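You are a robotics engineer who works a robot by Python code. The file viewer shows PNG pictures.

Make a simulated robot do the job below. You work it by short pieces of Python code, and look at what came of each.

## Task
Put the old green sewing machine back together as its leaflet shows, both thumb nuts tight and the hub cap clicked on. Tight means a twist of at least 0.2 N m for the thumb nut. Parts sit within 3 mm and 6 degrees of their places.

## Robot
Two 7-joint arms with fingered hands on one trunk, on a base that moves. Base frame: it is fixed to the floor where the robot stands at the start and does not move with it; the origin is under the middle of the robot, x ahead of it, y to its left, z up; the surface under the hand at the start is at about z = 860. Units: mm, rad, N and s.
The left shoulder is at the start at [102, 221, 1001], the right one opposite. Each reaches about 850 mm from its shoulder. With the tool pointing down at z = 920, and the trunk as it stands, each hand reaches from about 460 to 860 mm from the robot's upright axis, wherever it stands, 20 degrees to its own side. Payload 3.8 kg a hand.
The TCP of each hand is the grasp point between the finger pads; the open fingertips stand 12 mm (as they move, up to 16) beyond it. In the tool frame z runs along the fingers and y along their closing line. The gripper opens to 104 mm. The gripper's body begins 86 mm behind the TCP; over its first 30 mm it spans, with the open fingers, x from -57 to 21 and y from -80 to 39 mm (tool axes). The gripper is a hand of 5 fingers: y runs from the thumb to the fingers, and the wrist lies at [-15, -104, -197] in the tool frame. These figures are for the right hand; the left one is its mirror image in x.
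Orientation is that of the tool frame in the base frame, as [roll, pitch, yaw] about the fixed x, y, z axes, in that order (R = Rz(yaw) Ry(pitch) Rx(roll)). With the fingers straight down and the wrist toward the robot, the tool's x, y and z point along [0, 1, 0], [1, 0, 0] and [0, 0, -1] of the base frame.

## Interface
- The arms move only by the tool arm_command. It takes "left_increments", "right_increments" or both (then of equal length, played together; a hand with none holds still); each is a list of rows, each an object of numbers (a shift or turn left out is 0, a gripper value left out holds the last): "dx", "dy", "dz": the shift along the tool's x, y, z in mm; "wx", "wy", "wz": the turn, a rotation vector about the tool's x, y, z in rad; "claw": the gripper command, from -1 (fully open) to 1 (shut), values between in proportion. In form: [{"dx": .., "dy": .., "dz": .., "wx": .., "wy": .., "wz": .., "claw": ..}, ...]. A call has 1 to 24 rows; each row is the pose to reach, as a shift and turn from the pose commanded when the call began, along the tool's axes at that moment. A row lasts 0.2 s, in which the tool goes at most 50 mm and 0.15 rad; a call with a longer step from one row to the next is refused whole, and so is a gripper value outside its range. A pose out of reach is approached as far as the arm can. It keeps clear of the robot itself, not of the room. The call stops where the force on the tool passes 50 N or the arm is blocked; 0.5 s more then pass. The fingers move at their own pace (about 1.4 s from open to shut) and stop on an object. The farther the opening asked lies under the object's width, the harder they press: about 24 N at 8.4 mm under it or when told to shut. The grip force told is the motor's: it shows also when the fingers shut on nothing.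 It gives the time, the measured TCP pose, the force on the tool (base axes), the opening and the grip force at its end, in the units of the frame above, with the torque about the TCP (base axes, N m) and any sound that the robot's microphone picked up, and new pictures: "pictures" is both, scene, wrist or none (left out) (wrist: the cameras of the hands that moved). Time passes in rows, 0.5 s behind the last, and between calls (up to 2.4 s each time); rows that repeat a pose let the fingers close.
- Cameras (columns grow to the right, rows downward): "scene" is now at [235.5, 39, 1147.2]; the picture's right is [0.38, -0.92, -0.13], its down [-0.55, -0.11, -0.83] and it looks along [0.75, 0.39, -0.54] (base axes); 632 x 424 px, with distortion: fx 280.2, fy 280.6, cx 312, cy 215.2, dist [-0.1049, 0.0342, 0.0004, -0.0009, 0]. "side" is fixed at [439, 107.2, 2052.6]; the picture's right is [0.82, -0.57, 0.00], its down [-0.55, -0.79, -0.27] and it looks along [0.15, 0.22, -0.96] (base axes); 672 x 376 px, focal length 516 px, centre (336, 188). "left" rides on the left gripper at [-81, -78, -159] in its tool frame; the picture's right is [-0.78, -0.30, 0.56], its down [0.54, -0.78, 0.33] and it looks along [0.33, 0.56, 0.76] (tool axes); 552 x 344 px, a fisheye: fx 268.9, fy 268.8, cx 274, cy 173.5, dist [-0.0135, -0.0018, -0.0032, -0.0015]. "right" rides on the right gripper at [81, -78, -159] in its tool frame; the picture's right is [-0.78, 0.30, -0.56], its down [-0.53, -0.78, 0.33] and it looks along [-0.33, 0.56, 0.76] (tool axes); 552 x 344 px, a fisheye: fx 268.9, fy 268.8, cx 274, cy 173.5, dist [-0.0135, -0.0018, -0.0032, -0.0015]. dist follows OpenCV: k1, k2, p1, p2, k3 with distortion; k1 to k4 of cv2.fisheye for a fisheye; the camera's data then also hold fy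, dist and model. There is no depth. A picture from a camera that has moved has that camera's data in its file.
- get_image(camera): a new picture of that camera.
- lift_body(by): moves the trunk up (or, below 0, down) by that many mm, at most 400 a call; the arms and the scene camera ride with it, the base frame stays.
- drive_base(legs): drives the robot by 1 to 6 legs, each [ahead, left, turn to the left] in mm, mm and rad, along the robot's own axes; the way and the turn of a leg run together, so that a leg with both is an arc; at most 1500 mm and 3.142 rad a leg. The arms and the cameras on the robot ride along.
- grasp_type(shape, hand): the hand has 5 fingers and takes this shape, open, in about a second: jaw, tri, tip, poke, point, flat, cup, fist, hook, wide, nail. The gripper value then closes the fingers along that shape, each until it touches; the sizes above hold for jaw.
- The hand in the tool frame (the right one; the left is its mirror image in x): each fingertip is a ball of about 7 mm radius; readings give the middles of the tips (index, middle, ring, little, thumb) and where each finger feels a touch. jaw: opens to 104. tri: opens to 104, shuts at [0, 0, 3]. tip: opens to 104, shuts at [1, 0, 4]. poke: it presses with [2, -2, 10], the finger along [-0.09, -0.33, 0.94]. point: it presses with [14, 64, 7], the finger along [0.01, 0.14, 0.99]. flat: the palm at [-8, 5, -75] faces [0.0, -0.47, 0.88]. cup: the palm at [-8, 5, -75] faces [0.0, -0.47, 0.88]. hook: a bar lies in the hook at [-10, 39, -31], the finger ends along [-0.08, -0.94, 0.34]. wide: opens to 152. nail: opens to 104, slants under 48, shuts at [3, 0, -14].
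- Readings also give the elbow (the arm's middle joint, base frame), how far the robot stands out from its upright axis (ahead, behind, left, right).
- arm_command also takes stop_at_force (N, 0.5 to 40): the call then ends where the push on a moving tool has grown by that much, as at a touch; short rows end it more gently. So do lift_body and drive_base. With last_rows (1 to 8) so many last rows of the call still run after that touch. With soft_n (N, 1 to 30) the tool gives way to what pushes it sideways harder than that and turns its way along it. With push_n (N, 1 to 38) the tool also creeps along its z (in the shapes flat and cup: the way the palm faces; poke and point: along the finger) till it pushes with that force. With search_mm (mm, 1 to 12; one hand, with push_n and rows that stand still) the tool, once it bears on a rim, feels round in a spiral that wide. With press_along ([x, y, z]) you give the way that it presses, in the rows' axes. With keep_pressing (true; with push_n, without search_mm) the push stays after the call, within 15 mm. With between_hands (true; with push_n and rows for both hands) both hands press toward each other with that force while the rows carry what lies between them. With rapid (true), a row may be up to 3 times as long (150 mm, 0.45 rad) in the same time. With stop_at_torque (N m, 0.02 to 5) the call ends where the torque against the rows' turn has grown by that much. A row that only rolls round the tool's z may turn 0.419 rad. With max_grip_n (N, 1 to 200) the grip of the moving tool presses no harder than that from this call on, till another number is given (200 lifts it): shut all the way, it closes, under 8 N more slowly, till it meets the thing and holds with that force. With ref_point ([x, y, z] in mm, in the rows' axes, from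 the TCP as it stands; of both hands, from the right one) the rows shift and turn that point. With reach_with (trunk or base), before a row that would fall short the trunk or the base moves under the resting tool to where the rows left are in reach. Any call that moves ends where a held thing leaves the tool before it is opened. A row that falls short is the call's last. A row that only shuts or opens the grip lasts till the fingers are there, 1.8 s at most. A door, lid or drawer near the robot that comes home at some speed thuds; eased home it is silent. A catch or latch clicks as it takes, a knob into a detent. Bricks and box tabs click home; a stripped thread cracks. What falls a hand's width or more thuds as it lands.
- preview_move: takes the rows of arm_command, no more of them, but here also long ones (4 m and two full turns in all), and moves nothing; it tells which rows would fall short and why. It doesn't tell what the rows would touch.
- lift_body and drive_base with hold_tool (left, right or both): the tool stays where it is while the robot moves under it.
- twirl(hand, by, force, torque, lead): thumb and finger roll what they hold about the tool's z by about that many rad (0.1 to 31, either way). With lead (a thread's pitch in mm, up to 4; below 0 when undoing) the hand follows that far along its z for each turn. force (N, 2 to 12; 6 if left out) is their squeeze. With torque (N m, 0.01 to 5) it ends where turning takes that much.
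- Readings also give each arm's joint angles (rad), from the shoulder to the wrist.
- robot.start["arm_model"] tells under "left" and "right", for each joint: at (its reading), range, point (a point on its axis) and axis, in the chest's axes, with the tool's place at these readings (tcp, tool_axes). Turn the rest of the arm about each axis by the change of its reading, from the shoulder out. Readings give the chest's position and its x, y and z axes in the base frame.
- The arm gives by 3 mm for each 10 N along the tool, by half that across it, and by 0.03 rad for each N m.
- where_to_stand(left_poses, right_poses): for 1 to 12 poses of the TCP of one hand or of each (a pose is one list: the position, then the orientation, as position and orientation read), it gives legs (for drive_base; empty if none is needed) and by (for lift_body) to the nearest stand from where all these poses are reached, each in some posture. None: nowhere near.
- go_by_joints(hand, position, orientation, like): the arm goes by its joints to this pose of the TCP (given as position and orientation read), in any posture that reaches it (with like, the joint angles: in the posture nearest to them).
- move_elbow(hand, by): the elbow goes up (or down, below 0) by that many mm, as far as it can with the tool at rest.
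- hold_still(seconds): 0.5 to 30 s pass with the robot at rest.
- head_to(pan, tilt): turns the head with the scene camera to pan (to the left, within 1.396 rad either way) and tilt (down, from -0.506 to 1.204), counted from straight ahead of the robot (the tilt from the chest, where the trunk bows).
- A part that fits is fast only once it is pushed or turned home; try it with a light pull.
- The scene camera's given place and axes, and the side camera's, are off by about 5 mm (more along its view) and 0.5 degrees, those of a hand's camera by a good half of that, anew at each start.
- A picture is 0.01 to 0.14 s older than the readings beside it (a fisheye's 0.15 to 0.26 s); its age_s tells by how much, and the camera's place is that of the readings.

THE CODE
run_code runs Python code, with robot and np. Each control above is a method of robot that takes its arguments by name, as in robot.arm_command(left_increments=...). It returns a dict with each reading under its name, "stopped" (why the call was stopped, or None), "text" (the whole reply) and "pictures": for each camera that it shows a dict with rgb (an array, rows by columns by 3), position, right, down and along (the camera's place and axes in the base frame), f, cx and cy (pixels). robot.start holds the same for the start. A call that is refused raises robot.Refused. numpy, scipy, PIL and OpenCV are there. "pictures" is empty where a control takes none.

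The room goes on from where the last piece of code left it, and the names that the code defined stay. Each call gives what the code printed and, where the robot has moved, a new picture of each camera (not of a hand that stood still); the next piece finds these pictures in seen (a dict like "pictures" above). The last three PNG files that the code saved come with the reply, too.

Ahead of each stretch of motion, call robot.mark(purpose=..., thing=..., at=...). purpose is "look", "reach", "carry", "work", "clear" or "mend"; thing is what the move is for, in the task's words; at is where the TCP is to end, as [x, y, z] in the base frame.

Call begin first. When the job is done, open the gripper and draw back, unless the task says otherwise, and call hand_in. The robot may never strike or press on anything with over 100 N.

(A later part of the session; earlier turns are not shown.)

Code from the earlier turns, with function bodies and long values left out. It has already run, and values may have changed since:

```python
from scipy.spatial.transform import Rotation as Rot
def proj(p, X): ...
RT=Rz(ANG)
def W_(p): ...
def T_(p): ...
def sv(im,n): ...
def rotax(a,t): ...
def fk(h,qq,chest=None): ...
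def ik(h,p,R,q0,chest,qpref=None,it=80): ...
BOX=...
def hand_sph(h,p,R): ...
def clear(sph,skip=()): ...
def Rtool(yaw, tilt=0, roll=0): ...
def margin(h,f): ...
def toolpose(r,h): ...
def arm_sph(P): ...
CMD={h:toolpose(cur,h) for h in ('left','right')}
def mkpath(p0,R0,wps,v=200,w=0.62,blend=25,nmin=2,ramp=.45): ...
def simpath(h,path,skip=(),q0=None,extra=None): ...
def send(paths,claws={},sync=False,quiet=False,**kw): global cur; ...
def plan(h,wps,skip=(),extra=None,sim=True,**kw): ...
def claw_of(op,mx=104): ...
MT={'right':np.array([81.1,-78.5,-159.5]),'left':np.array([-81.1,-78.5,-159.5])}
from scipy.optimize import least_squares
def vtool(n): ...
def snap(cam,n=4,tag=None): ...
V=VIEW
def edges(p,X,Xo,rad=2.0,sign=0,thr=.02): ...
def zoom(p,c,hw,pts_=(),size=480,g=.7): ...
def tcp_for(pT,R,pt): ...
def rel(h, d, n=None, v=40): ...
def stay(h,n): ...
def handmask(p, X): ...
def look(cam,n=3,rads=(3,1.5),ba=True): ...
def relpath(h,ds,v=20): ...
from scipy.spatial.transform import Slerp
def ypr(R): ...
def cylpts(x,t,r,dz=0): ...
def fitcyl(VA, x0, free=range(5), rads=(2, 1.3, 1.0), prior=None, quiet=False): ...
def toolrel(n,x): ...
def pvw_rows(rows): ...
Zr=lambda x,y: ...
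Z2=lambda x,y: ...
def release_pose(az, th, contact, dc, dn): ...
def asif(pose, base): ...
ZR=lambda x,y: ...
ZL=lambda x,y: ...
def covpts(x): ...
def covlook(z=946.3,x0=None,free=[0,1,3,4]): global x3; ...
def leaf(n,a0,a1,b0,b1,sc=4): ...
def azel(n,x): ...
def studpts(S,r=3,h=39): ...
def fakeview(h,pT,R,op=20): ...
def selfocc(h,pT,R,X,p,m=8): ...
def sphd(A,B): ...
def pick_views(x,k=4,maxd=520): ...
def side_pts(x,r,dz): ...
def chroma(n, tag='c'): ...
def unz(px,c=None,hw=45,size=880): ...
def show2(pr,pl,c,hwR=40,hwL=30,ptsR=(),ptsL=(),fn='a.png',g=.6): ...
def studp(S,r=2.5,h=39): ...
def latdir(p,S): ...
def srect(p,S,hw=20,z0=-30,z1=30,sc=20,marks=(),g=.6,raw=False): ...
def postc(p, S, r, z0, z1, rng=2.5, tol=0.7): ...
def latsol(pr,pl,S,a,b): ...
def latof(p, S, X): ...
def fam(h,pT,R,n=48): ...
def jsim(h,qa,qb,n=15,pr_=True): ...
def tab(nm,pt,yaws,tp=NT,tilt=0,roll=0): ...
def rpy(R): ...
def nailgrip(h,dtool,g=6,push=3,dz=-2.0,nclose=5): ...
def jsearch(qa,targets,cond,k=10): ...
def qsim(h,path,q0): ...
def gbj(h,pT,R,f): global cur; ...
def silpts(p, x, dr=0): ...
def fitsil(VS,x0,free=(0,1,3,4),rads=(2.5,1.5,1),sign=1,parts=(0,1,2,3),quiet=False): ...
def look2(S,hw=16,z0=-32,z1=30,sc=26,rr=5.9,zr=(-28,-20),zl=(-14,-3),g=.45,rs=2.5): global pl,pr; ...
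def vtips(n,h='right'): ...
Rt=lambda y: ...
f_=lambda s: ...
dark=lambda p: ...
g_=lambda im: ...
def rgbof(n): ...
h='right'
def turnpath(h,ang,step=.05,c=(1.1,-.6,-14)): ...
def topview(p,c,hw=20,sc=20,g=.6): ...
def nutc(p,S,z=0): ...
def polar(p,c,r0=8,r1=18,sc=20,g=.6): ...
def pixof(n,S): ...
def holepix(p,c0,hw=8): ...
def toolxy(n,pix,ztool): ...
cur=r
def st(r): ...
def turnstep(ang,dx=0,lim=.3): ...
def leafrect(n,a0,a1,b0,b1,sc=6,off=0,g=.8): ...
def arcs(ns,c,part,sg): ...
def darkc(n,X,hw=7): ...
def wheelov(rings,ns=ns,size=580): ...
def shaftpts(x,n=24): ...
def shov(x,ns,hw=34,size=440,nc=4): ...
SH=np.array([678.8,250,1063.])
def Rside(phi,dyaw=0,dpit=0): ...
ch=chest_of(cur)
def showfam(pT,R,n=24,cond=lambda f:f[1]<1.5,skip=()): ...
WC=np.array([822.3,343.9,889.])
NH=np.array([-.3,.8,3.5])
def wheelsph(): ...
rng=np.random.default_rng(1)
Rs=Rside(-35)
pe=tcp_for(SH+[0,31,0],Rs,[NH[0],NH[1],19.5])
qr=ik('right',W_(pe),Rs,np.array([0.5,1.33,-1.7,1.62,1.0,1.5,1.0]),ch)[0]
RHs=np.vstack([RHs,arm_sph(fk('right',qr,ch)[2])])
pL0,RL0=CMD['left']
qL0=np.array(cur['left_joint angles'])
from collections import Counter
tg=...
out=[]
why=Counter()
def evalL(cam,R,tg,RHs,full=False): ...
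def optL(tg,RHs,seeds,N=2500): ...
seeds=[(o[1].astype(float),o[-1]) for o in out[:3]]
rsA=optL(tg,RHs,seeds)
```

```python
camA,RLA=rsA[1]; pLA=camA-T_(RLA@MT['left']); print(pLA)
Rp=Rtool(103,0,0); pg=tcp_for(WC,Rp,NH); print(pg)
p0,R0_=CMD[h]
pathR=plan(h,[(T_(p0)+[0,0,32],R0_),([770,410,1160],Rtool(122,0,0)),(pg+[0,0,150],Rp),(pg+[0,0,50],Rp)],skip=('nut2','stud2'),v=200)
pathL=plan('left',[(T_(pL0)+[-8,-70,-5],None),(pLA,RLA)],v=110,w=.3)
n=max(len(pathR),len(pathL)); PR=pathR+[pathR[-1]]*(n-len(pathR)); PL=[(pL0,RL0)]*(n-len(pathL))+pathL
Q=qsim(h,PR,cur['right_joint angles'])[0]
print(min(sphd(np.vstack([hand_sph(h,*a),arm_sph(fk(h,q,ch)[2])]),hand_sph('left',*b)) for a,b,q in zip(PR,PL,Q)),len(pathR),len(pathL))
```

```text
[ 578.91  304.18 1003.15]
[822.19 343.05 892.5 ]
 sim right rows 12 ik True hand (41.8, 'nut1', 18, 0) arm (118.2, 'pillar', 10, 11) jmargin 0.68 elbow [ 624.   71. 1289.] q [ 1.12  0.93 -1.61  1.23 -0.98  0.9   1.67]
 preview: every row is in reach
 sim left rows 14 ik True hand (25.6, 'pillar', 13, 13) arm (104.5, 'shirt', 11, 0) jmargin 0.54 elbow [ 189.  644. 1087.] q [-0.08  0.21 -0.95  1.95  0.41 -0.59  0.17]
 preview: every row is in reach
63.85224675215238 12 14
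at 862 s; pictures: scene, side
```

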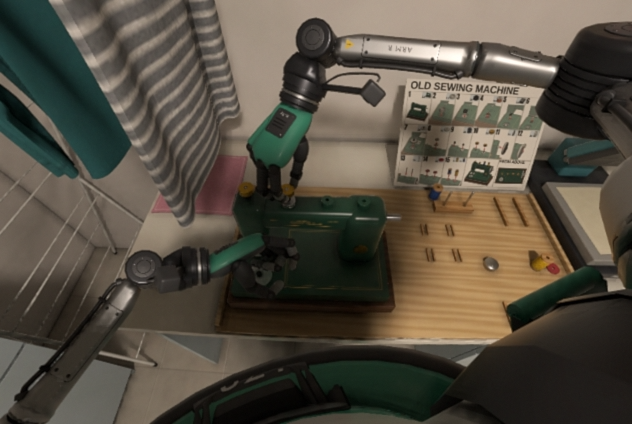

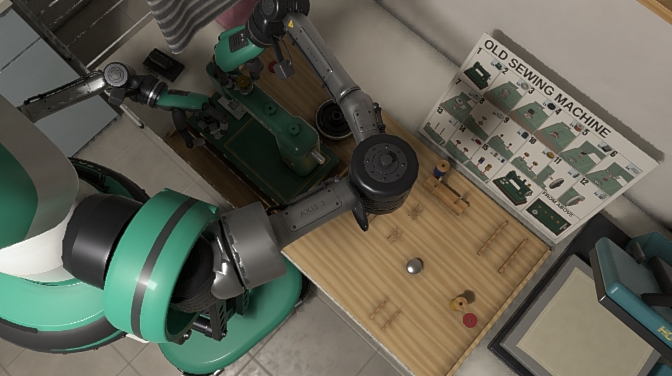

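```python
robot.mark(purpose='clear',thing='second thumb nut',at=[float(x) for x in p0+np.array([0,0,32])])
r=send({h:stay(h,1)},{h:claw_of(40)})
robot.mark(purpose='reach',thing='handwheel',at=[float(x) for x in W_(pg)])
r=send({h:PR,'left':PL}); print(r['right_joint angles'],r['right_fingertips'])
pr=look('right'); pl=look('left')
xw=fitcyl({pr['name']:[(49.17,0,'all',1)]},[822.26,343.96,889.8,0,0],free=(0,1,2),rads=(4,2.5,1.5,1))
print(toolrel(pr['name'],xw))
sv(np.hstack([zoom(pr,proj(pr,W_(xw[:3])).ravel(),85,[cylpts(xw,np.linspace(0,6.28,60),49.17),cylpts(xw,np.linspace(0,6.28,24),7,14.4),cylpts(xw,np.linspace(0,6.28,30),18,4.6)],size=800,g=.45),zoom(pl,proj(pl,W_(SH)).ravel(),70,shaftpts([678.8,1063,250,7]),size=800)]),'a.png')
```

```text
right t=864.4 T [ 678.68  462.89 1132.3 ] yaw 142.8 z [ 0.   -0.01 -1.  ] F [0.02 0.1  0.  ] Tq [-0.03 -0.03 -0.02] open 41.0 grip 0.1 stop: None | cmd-meas [ 1.44  0.3  -0.4 ] 1.1
    {'left_mean force': [-0.14, -0.02, -0.06], 'right_mean force': [0.02, 0.0, 0.35], "right joints allow a turn about the tool's z of": [0.873, -5.061]}
right t=867.6 T [821.75 345.66 944.5 ] yaw 102.9 z [-0.  0. -1.] F [-0.15  0.24  0.4 ] Tq [-0.03  0.01  0.01] open 40.3 grip 0.0 stop: None | cmd-meas [ 0.44 -2.61 -2.  ] 0.12
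    {"left joints allow a turn about the tool's z of": [0.524, 0.0], "right joints allow a turn about the tool's z of": [0.524, -5.236]}
left t=867.6 T [ 574.97  300.33 1001.5 ] yaw -18.6 z [ 0.15 -0.6  -0.79] F [ 0.04  0.2  -0.1 ] Tq [ 0.    0.   -0.02] open 23.1 grip 0.0 stop: None | cmd-meas [3.94 3.85 1.65] 0.4
    {"left joints allow a turn about the tool's z of": [0.524, 0.0], "right joints allow a turn about the tool's z of": [0.524, -5.236]}
[1.121, 0.93, -1.604, 1.243, -0.979, 0.904, 1.681] [[8.9, 26.9, 4.0], [-8.6, 27.0, 4.0], [-25.1, -6.7, -55.5], [-35.5, -8.2, -62.1], [0.1, -28.2, 3.0]]
view R422
 tcp [821.9  344.1  943.96] cmd-act [ 0.29 -1.05 -1.46] tilt [-0.63  0.4 ] pts 3 crv 75
view L423
 tcp [ 575.93  300.57 1002.45] cmd-act [-0.96 -0.24 -0.95] tilt [ 149.3  -599.51] pts 11 crv 27
[822.66 342.85 890.62   0.     0.  ] n 81 med 0.12 [0.01]
(array([-0.48, -1.41, 53.33]), array([ 0.,  0., -1.]))
at 868 s; pictures: scene, right, left, side, a.png
```

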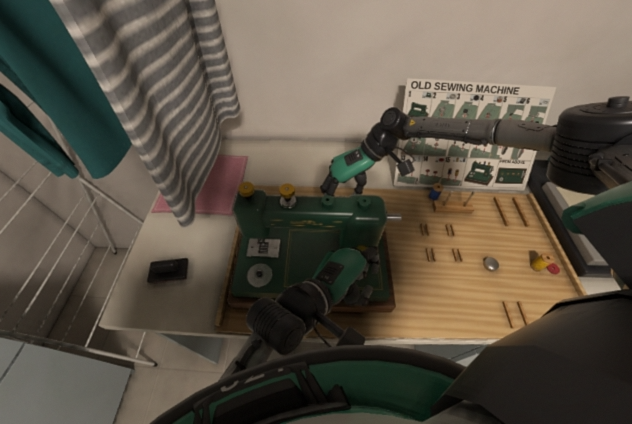

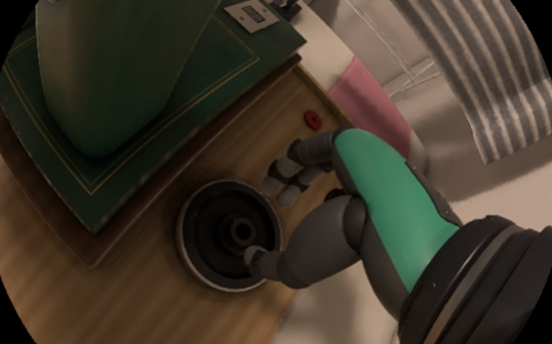

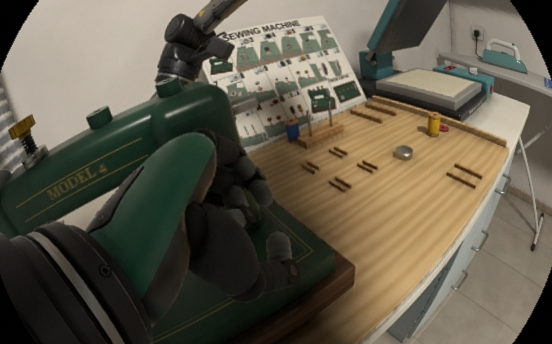

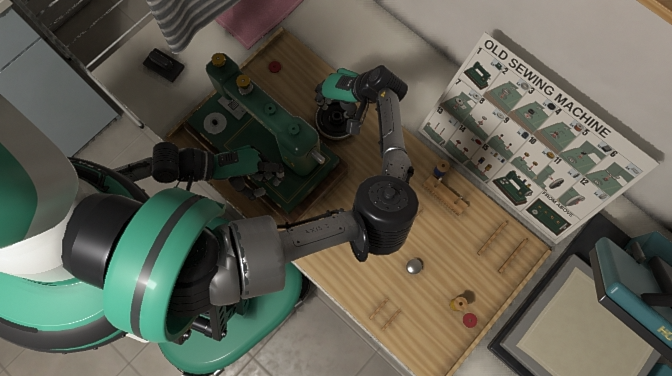

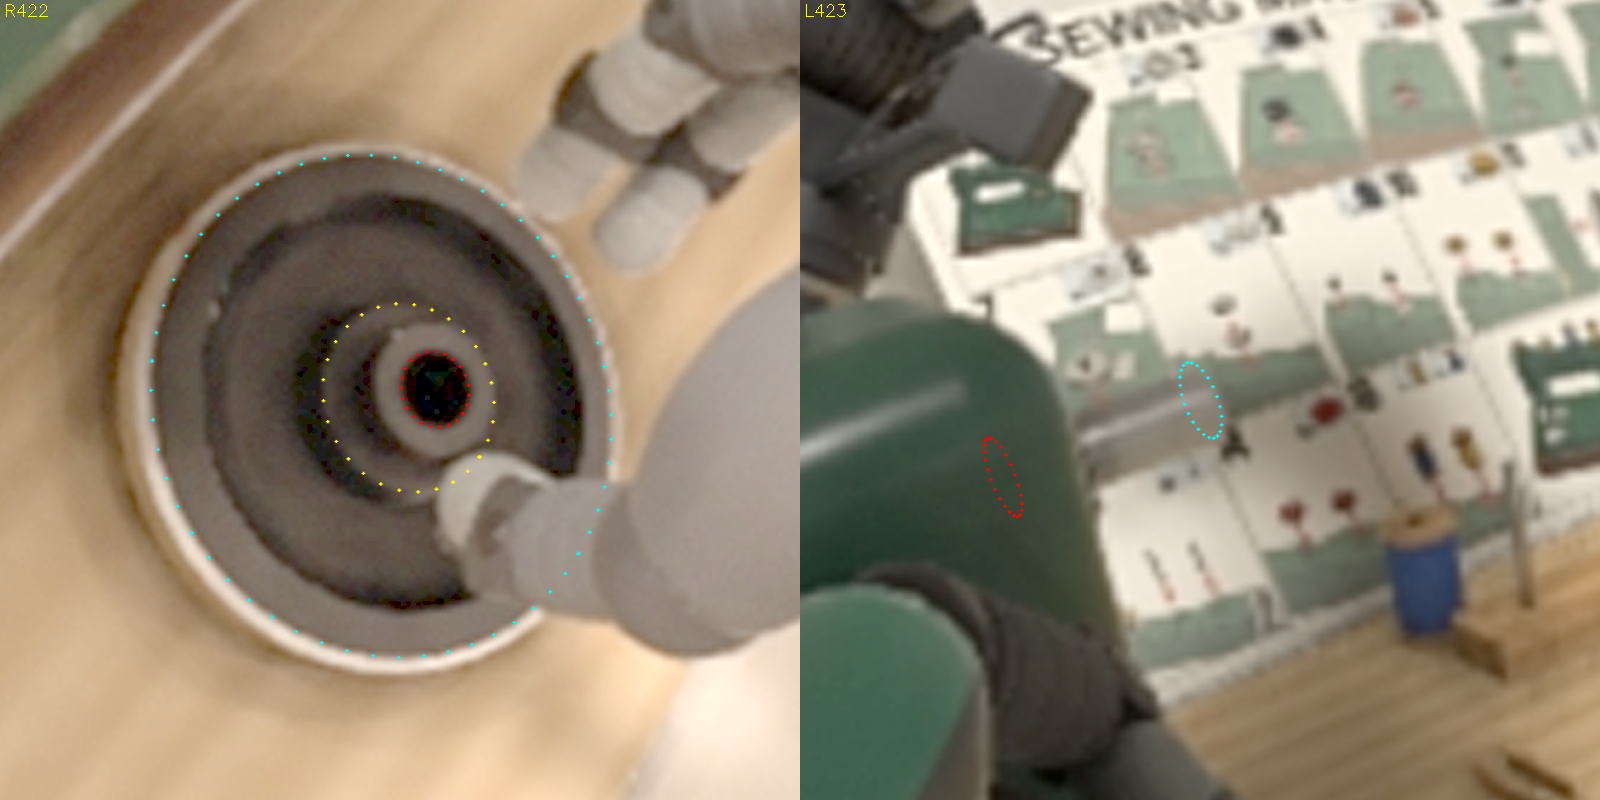

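```python
def wfit(p,x0,free=(0,1,2)):
    x=fitcyl({p['name']:[(49.17,0,'all',1)]},x0,free=free,rads=(4,2.5,1.5,1)); print(toolrel(p['name'],x)); return x
def wshow(p,x,size=800,hw=95): return zoom(p,proj(p,W_(x[:3])).ravel(),hw,[cylpts(x,np.linspace(0,6.28,60),49.17),cylpts(x,np.linspace(0,6.28,24),7,14.4),cylpts(x,np.linspace(0,6.28,30),18,4.6)],size=size,g=.45)
d=T_(Rp@np.array([-.2,-2.2,50.3-13]))
r=send({h:relpath(h,[d],v=50)},{h:claw_of(37)})
pr=look('right',ba=False); xw=wfit(pr,xw); print(r['right_fingertips'])
sv(wshow(pr,xw),'a.png')
```

```text
right t=869.0 T [821.91 340.5  905.9 ] yaw 102.9 z [-0.  0. -1.] F [ 0.05 -0.22 -0.4 ] Tq [ 0.   -0.04  0.  ] open 34.3 grip 0.1 stop: None | cmd-meas [ 0.97  0.46 -0.7 ] 0.19
    {"right joints allow a turn about the tool's z of": [0.524, -0.873]}
view R424
 tcp [821.38 340.82 905.91] cmd-act [ 1.5   0.14 -0.71] tilt [-2.02  1.3 ] pts 3 crv 62
[822.2  342.84 890.07   0.     0.  ] n 65 med 0.14 [0.01]
(array([-1.28,  1.76, 15.84]), array([ 0.,  0., -1.]))
[[9.2, 25.9, 4.1], [-9.3, 25.2, 3.9], [-24.0, -7.6, -55.2], [-36.7, -8.7, -61.8], [0.4, -25.5, 3.1]]
at 869 s; pictures: scene, right, side, a.png
```

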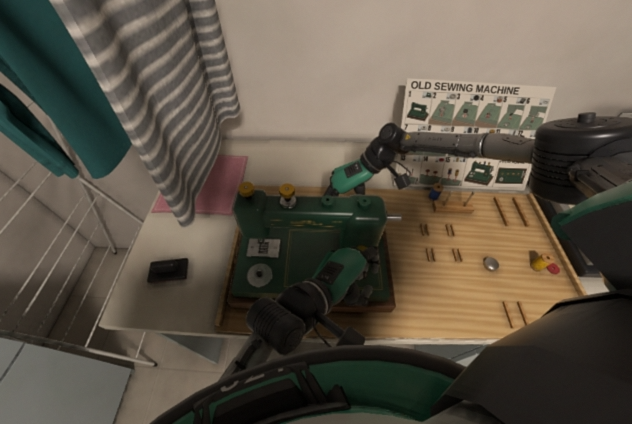

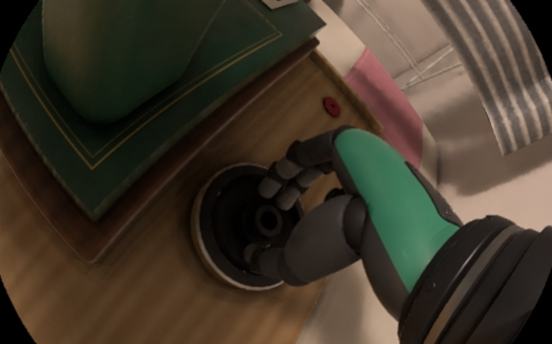

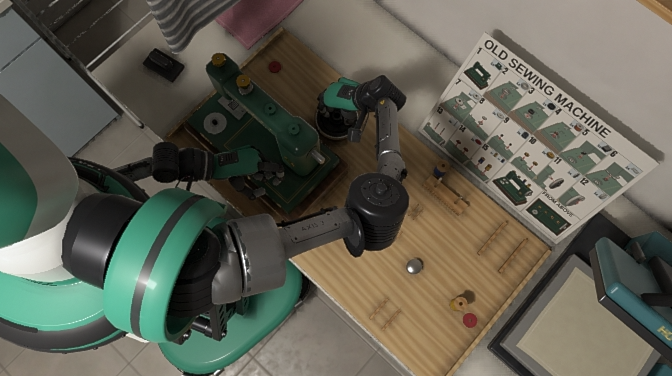

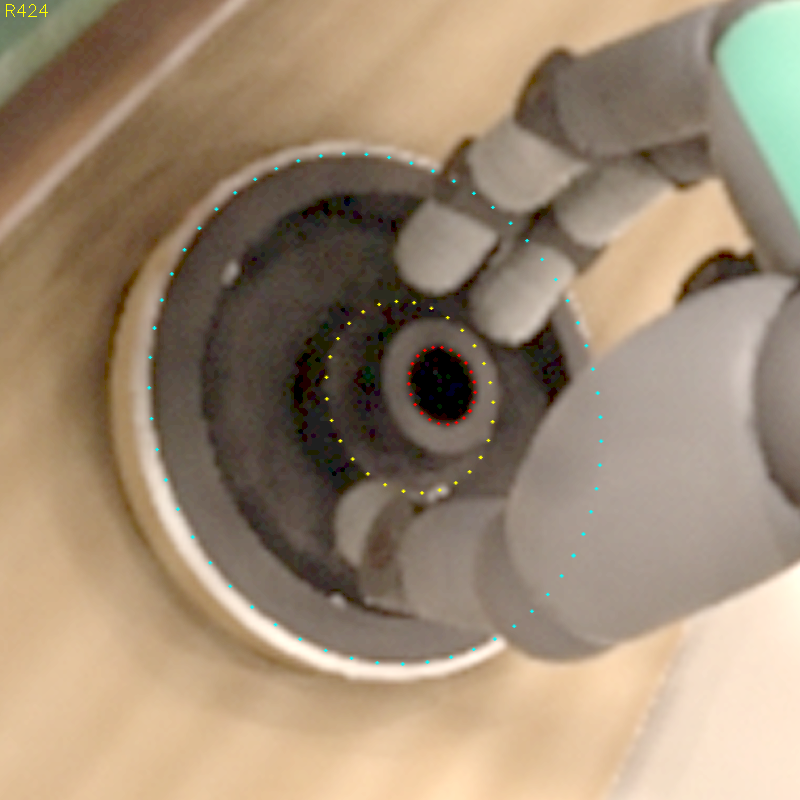

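```python
d=T_(Rp@np.array([-.8,.5,12.6]))
r=send({h:relpath(h,[d],v=20)},stop_at_force=3)
pr=look('right',ba=False); xw=wfit(pr,xw); print(r['right_fingertips'])
sv(wshow(pr,xw),'a.png')
```

```text
right t=870.8 T [822.04 343.75 895.  ] yaw 102.9 z [-0.  0. -1.] F [-0.28 -0.35  0.2 ] Tq [ 0.01 -0.01 -0.02] open 38.0 grip 0.1 stop: stopped in row 5 (right hand): the force on the tool changed by as much as was asked; the commanded pose now lies on the row's line, as far along as the tool got | cmd-meas [ 1.51 -2.13 -2.4 ] 0.12
    {'right_touch': [None, [-13.1, 24.2, 12.4], None, None, None], "right joints allow a turn about the tool's z of": [0.524, -0.873], 'stopped in row 5 (right hand)': "the force on the tool changed by as much as was asked; the commanded pose now lies on the row's line, as far along as the tool got"}
view R425
 tcp [822.11 342.96 895.53] cmd-act [-0.08  0.79 -0.53] tilt [-2.04  0.14] pts 3 crv 38
[821.77 343.72 890.91   0.     0.  ] n 64 med 0.14 [0.01]
(array([0.16, 0.81, 4.62]), array([ 0.,  0., -1.]))
[[9.2, 25.9, 4.1], [-9.3, 25.2, 3.9], [-24.0, -7.6, -55.2], [-36.7, -8.7, -61.8], [0.3, -26.4, 1.9]]
at 871 s; pictures: scene, right, side, a.png
```

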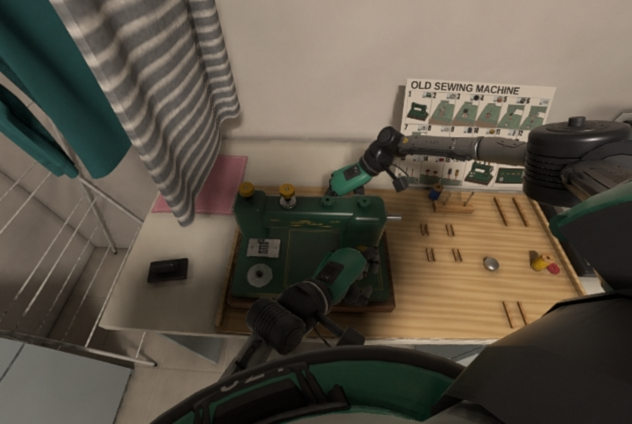

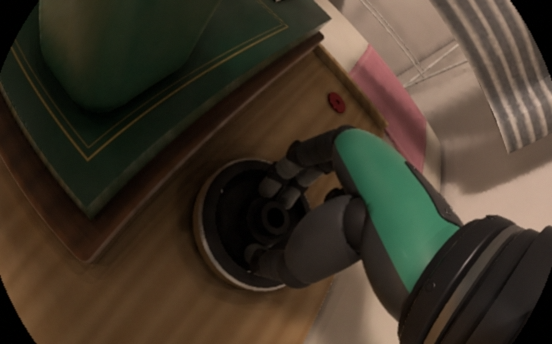

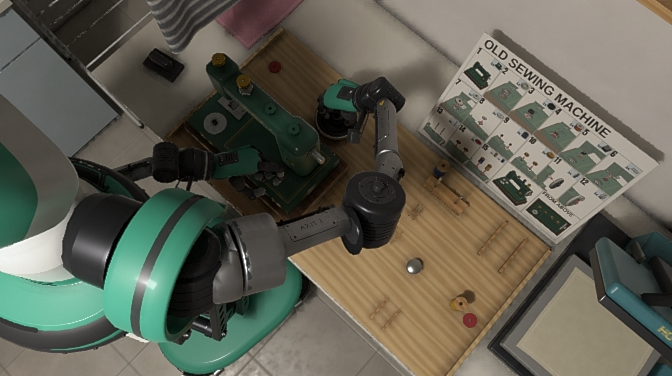

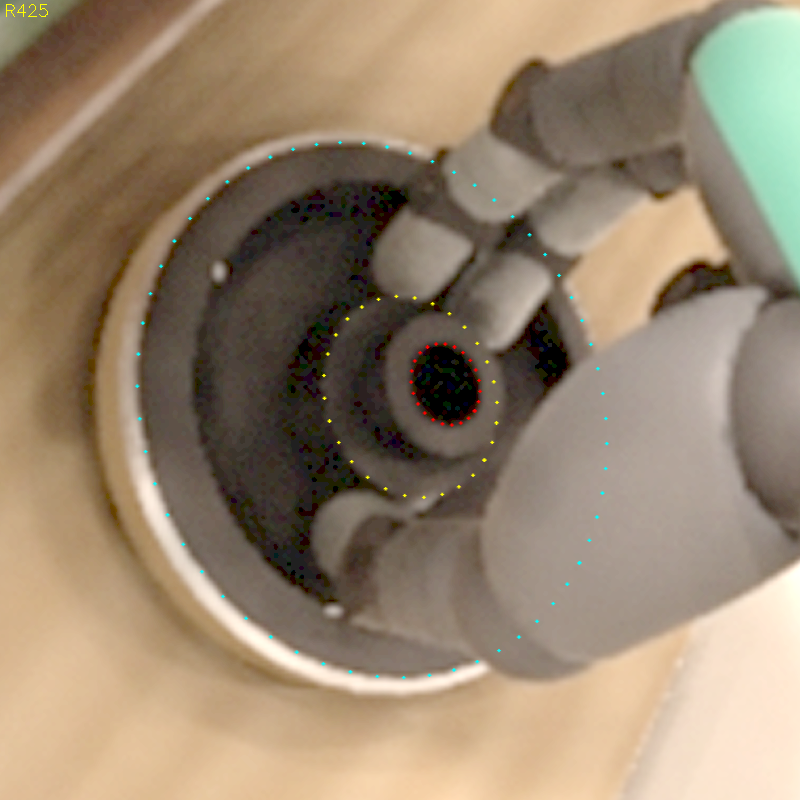

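```python
r=send({h:stay(h,6)},{h:1.0}); print(r['right_fingertips']); F0=r.get('right_mean force')
nt=sum(1 for t in r.get('right_touch',[]) if t is not None)
if nt==3 and r['right_finger_force']>12:
    robot.mark(purpose='carry',thing='handwheel',at=[float(x) for x in W_(pe)])
    r=send({h:rel(h,[0,0,24],n=4)+rel(h,[0,0,24],n=1)*2}); print(r['right_fingertips'])
pr=look('right',ba=False); x0=xw.copy(); x0[2]+=T_(toolpose(cur,h)[0])[2]-895.0; xw2=wfit(pr,x0,free=range(5))
sv(wshow(pr,xw2),'a.png')
```

```text
right t=872.5 T [821.65 343.43 895.  ] yaw 102.9 z [-0.  0. -1.] F [2.64 0.32 0.3 ] Tq [ 0.01  0.01 -0.03] open 24.2 grip 24.0 stop: None | cmd-meas [0.38 0.32 0.  ] 0.11
    {'left_mean force': [0.06, -0.05, 0.3], 'right_mean force': [0.45, 1.09, 0.6], 'right_touch': [[7.7, 16.9, 4.5], [-5.5, 16.9, 5.2], None, None, [1.1, -17.0, 3.2]], "right joints allow a turn about the tool's z of": [0.524, -0.873]}
[[9.2, 21.0, 4.1], [-8.0, 20.5, 4.6], [-24.3, -7.2, -62.3], [-36.8, -7.4, -69.2], [0.4, -20.8, 2.7]]
right t=873.7 T [821.83 341.03 920.9 ] yaw 102.9 z [-0.  0. -1.] F [-0.9  0.1 -5.4] Tq [ 0.01 -0.01  0.02] open 23.7 grip 23.8 stop: None | cmd-meas [ 0.21  2.72 -1.9 ] 0.0
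    {'left_mean force': [-0.37, 0.19, -0.16], 'right_mean force': [0.1, 0.02, -4.59], 'right_touch': [[9.1, 16.8, 3.4], [-5.5, 17.4, 3.1], None, None, [0.7, -16.5, 3.8]], "right joints allow a turn about the tool's z of": [0.524, -1.047]}
[[9.3, 21.4, 4.1], [-8.6, 20.6, 4.5], [-24.6, -4.3, -64.7], [-37.2, -5.0, -71.3], [0.4, -20.8, 2.7]]
view R426
 tcp [822.33 341.9  920.29] cmd-act [-0.29  1.85 -1.29] tilt [-1.43  0.09] pts 3 crv 69
[820.8  341.42 915.69  -0.65   0.06] n 69 med 0.12 [-0.0]
(array([ 1.59, -0.13,  4.6 ]), array([-0.  ,  0.01, -1.  ]))
at 874 s; pictures: scene, right, side, a.png
```

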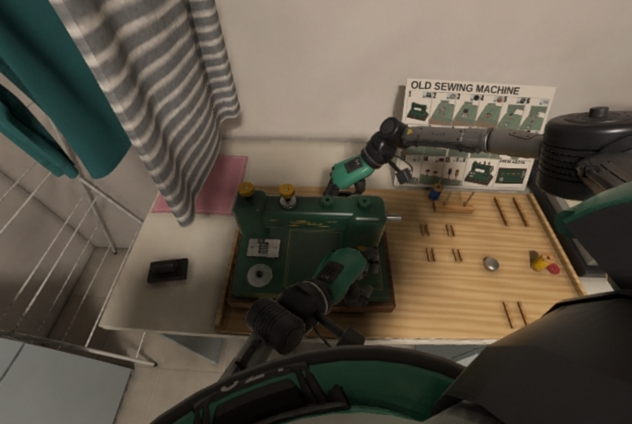

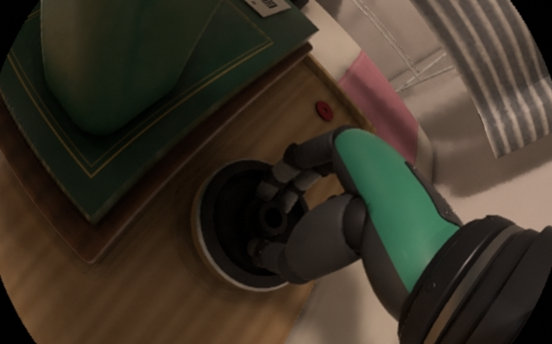

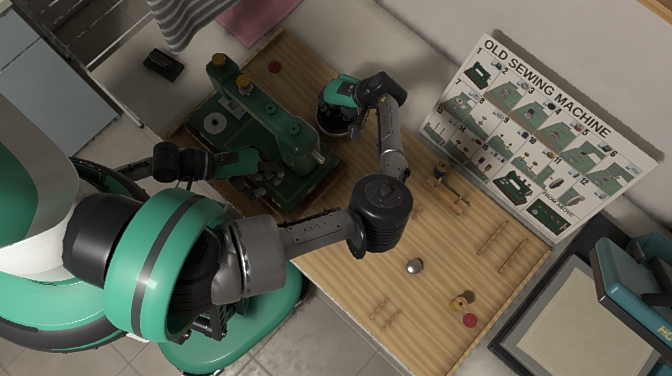

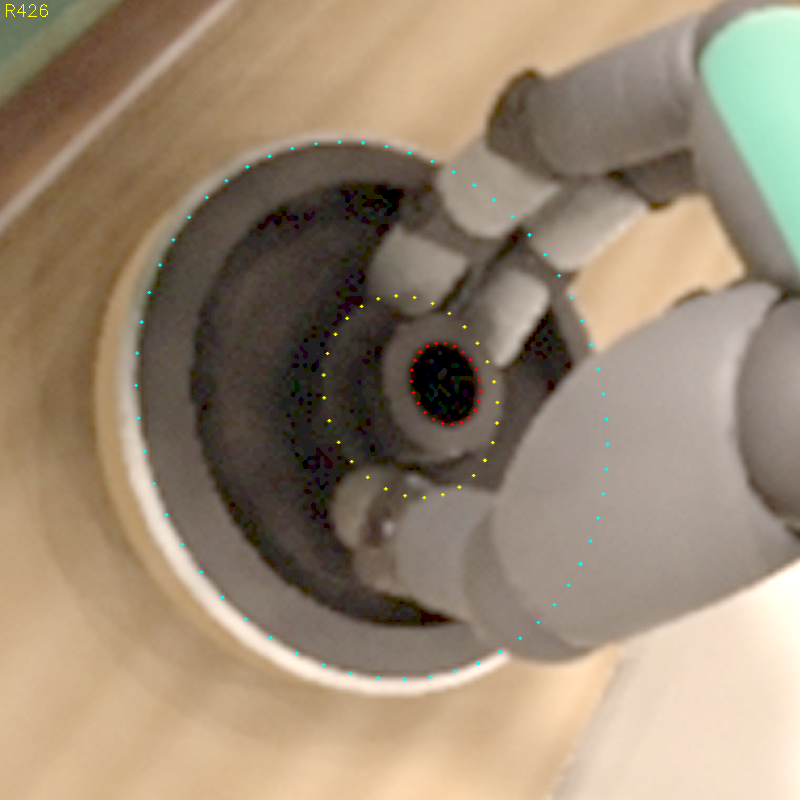

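```python
WT=np.array([1.3,.1,4.6]); WB=WT+[0,0,17.0]   # rim top, back face in the tool
def wheelsph(): return [[WT[0]+43*np.cos(t),WT[1]+43*np.sin(t),13,10.5] for t in np.linspace(0,2*np.pi,20,endpoint=False)]+[[WT[0]+22*np.cos(t),WT[1]+22*np.sin(t),13,10] for t in np.linspace(0,2*np.pi,8,endpoint=False)]+[[WT[0],WT[1],13,10]]
BOX['shaft']=([671,250,1055],[686,290,1070]); BOX['collar']=([663,281,1047],[694,290,1079])
p0,R0_=CMD[h]; P0=T_(p0); LH=hand_sph('left',*CMD['left'])
for phi in (-50,-56,-62,-68):
    Rs=Rside(phi); pe=tcp_for(SH+[0,-22,0],Rs,WB); sl=Slerp([0,1],Rot.from_matrix([R0_,Rs])); Ri=lambda s:sl([s])[0].as_matrix()
    wps=[(P0+[0,-10,45],R0_),([810,262,1015],Ri(.25)),([760,205,1050],Ri(.65)),(pe+[15,-8,0],Ri(.95)),(pe,Rs)]
    pb_=mkpath(p0,R0_,[(W_(a),b) for a,b in wps],v=130,w=.45)
    Q2,ok,mg,ca,stp=qsim(h,pb_,cur['right_joint angles']); simpath(h,pb_,skip=('wheel',),extra=wheelsph())
    gx=max(abs((R.T@[0,0,1.])[0]) for p,R in pb_)
    print('     phi',phi,Q2[-1].round(2),ok,'mg %.2f'%mg,'arm',ca,'q2max %.2f'%Q2[:,1].max(),'step %.2f'%stp,len(pb_),'gx %.2f'%gx,'left',sphd(np.vstack([hand_sph(h,W_(pe+[0,53,0]),Rs)]),LH).round())
```

```text
sim right rows 24 ik True hand (15.4, 'plinth', 29, 0) arm (95.2, 'table', 11, 23) jmargin 0.32 elbow [ 510.  -39. 1278.] q [ 0.24  1.31 -1.42  1.41  0.88  1.69  0.99]
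     phi -50 [ 0.23  1.3  -1.4   1.4   0.87  1.68  1.  ] True mg 0.33 arm 95.1 q2max 1.34 step 0.11 24 gx 0.64 left 75.0
 sim right rows 24 ik True hand (15.4, 'plinth', 29, 0) arm (89.8, 'table', 11, 23) jmargin 0.27 elbow [ 511.  -35. 1270.] q [ 0.24  1.28 -1.4   1.36  0.84  1.74  0.94]
     phi -56 [ 0.23  1.27 -1.38  1.35  0.83  1.73  0.94] True mg 0.28 arm 89.6 q2max 1.32 step 0.11 24 gx 0.56 left 77.0
 sim right rows 23 ik True hand (15.4, 'plinth', 29, 0) arm (85.4, 'table', 11, 22) jmargin 0.22 elbow [ 513.  -31. 1262.] q [ 0.25  1.25 -1.38  1.31  0.79  1.78  0.88]
     phi -62 [ 0.24  1.24 -1.36  1.3   0.79  1.78  0.88] True mg 0.23 arm 85.2 q2max 1.30 step 0.11 23 gx 0.47 left 79.0
 sim right rows 23 ik True hand (15.4, 'plinth', 29, 0) arm (82.0, 'table', 11, 22) jmargin 0.18 elbow [ 515.  -27. 1256.] q [ 0.26  1.22 -1.36  1.26  0.75  1.83  0.82]
     phi -68 [ 0.25  1.22 -1.34  1.25  0.74  1.82  0.82] True mg 0.18 arm 81.9 q2max 1.29 step 0.11 23 gx 0.37 left 81.0
at 874 s; pictures: none, as the robot has not moved
```

```python
phi=-62; Rs=Rside(phi); pe=tcp_for(SH+[0,-20,0],Rs,WB); sl=Slerp([0,1],Rot.from_matrix([R0_,Rs])); Ri=lambda s:sl([s])[0].as_matrix()
wps=[(P0+[0,-10,45],R0_),([810,262,1012],Ri(.25)),([768,210,1040],Ri(.6))]
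path=plan(h,wps,skip=('wheel',),extra=wheelsph(),v=120,w=.42)
r=send({h:path}); print(r['right_fingertips'],r['right_joint angles'])
pr=look('right',ba=False)
def wtool(p,c=None,nrm=(0,0,-1),free=range(5)):
    # fit the wheel's rim ring in the tool frame of this view
    t_,R_=vtool(p['name']); x=np.r_[WT if c is None else c,0,0]; t=np.radians(np.arange(0,360,4.))
    def pts(x,t,r_=49.17,dz=0):
        Rm=rotax([1,0,0],np.radians(x[3]))@rotax([0,1,0],np.radians(x[4])); return t_+(x[:3]+np.c_[r_*np.cos(t),r_*np.sin(t),dz+0*t]@Rm.T)@R_.T
    for rad in (4,2.5,1.5,1):
        uv,nr,ok=edges(p,pts(x,t),pts(x,t,50.2),rad,1); ok&=~handmask(p,pts(x,t)) if False else ok
        so=least_squares(lambda y:((proj(p,pts(y,t[ok]))-uv[ok])*nr[ok]).sum(1),x,loss='cauchy',f_scale=.25); x=so.x
    print('wheel in tool',x.round(2),'n',ok.sum(),'med %.2f'%np.median(np.abs(so.fun)))
    return x,zoom(p,proj(p,pts(x,t).mean(0)).ravel(),95,[pts(x,t),pts(x,t[::4],7,-14.4),pts(x,t[::3],18,-4.6)],size=800,g=.45)
xa,ia=wtool(V['R426']); xb_,ib=wtool(pr); sv(np.hstack([ia,ib]),'a.png')
```

```text
sim right rows 17 ik True hand (15.4, 'plinth', 29, 0) arm (111.3, 'pillar', 10, 0) jmargin 0.56 elbow [ 545.  -22. 1290.] q [ 0.6   1.28 -1.33  1.13  0.21  1.44  1.07]
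 preview: every row is in reach
right t=877.5 T [ 768.38  206.94 1042.1 ] yaw 70.8 z [-0.14  0.8  -0.58] F [ 0.27 -0.16 -4.6 ] Tq [-0.08 -0.02  0.01] open 22.8 grip 23.6 stop: None | cmd-meas [-0.38  3.06 -2.1 ] 0.12
    {'right_touch': [[8.7, 16.0, 3.8], [-6.0, 15.7, 4.4], None, None, [1.0, -16.5, 2.7]], "right joints allow a turn about the tool's z of": [1.571, -4.363]}
[[10.6, 19.5, 3.6], [-9.1, 19.6, 3.5], [-25.1, -4.4, -65.9], [-37.2, -5.0, -71.3], [1.8, -21.5, 2.6]] [0.579, 1.283, -1.307, 1.121, 0.201, 1.449, 1.079]
view R427
 tcp [ 768.32  207.83 1041.34] cmd-act [-0.32  2.17 -1.34] tilt [-140.86  803.37] pts 0 crv 8
wheel in tool [ 1.68 -0.15  4.63  0.78  0.23] n 62 med 0.09
wheel in tool [ 2.51 -0.81  4.8   1.1  -0.84] n 62 med 0.09
at 877 s; pictures: scene, right, side, a.png
```

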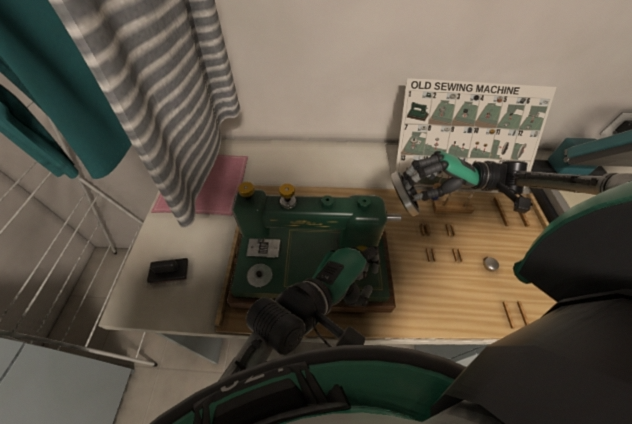

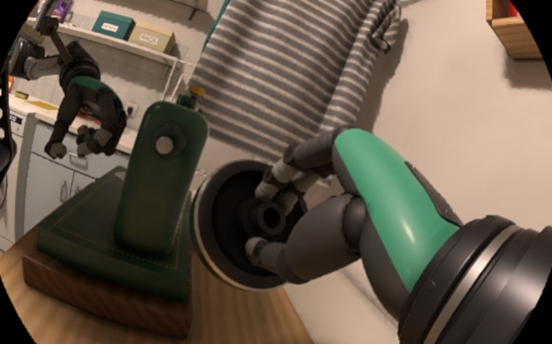

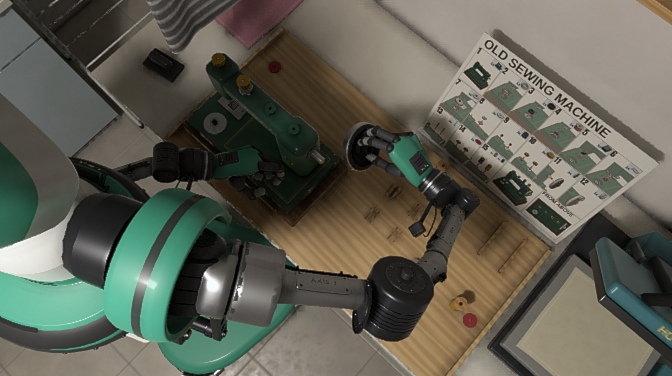

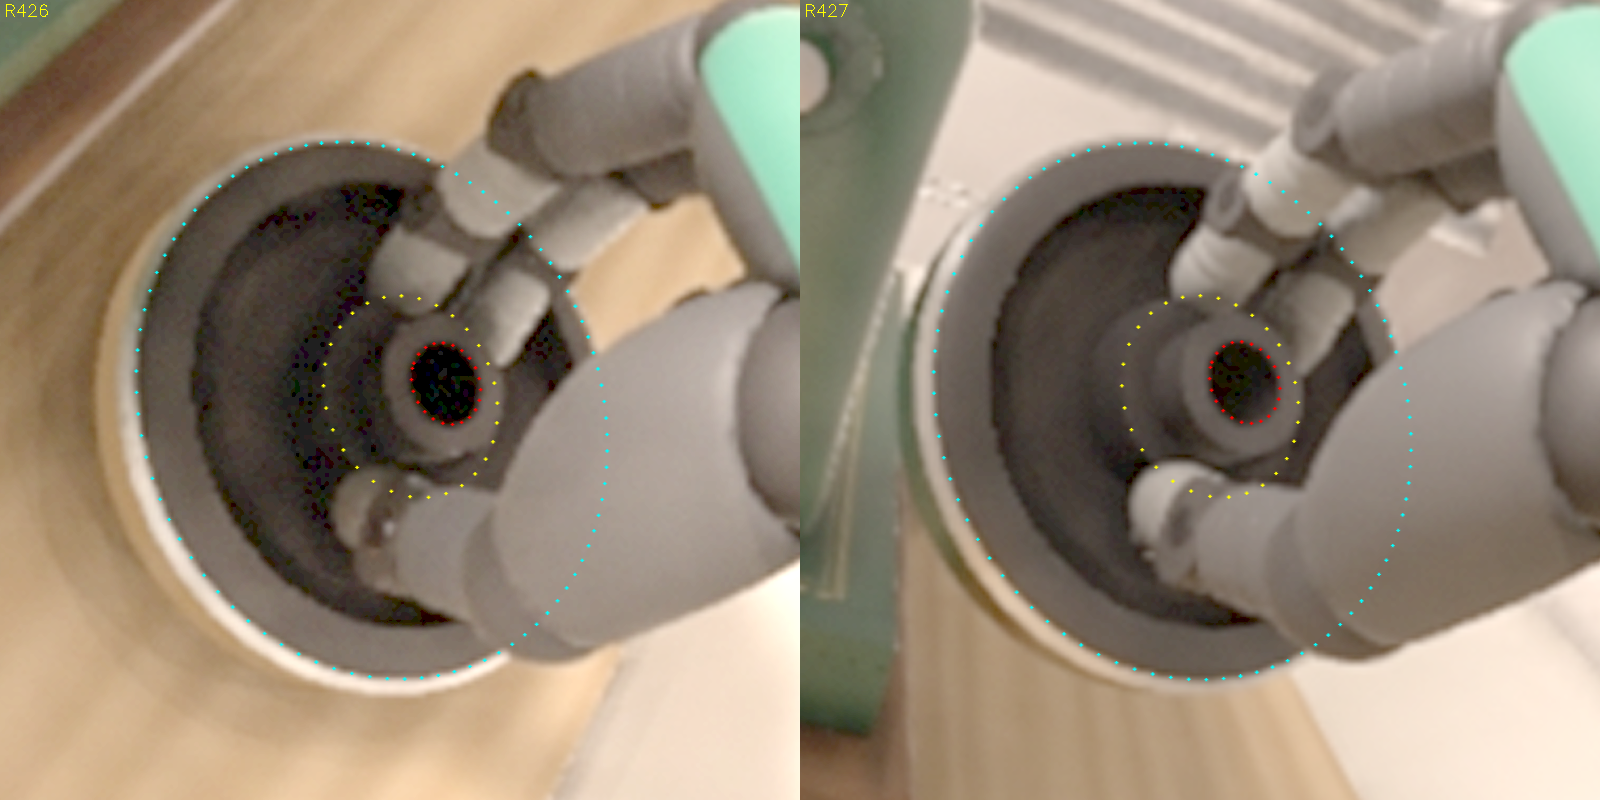

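```python
i0=zoom(pr,proj(pr,W_(SH)).ravel(),40,shaftpts([678.8,1063,250,7]),size=800)
WT=np.array([2.5,-.9,4.8]); WB=WT+[0,0,17.0]
pe=tcp_for(SH+[0,-15,0],Rs,WB)
wps=[(pe+[22,-8,-4],Ri(.92)),(pe,Rs)]
path=plan(h,wps,skip=('wheel',),extra=wheelsph(),v=110,w=.42)
r=send({h:path}); print(r['right_fingertips'],r['right_joint angles'])
pr=look('right'); xb_,ib=wtool(pr)
pl=look('left'); ps=snap('scene',6)
sv(np.hstack([i0,ib]),'a.png')
sv(np.hstack([zoom(pl,proj(pl,W_(SH)).ravel(),70,shaftpts([678.8,1063,250,7]),size=880),zoom(ps,proj(ps,W_(SH)).ravel(),40,shaftpts([678.8,1063,250,7]),size=880)]),'b.png')
```

```text
sim right rows 11 ik True hand (13.8, 'shaft', 56, 10) arm (85.4, 'table', 11, 10) jmargin 0.25 elbow [ 511.  -31. 1260.] q [ 0.22  1.24 -1.33  1.32  0.78  1.76  0.88]
 preview: every row is in reach
right t=880.1 T [ 682.06  211.59 1062.3 ] yaw 0.0 z [-0.  1. -0.] F [ 0.34 -1.21 -5.  ] Tq [-0.03 -0.    0.  ] open 23.0 grip 23.9 stop: None | cmd-meas [-0.63  1.61  0.32] 0.1
    {'right_touch': [[8.0, 15.9, 4.2], [-6.8, 15.0, 3.4], None, None, [-0.1, -16.9, 3.0]], "right joints allow a turn about the tool's z of": [2.269, -0.698]}
[[9.1, 20.1, 3.8], [-9.5, 18.8, 4.3], [-25.1, -4.4, -65.9], [-37.2, -5.0, -71.3], [-1.2, -21.5, 2.9]] [0.204, 1.237, -1.306, 1.3, 0.77, 1.765, 0.892]
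view R428
 tcp [ 682.08  210.41 1062.18] cmd-act [-0.65  2.79  0.44] tilt [  -1.05 1000.  ] pts 0 crv 0
wheel in tool [ 1.02 -1.15  4.89  2.15 -2.77] n 67 med 0.10
view L429
 tcp [ 575.86  300.22 1002.45] cmd-act [-0.9   0.12 -0.95] tilt [ 150.59 -598.33] pts 6 crv 26
view S430
at 880 s; pictures: scene, right, side, a.png, b.png
```

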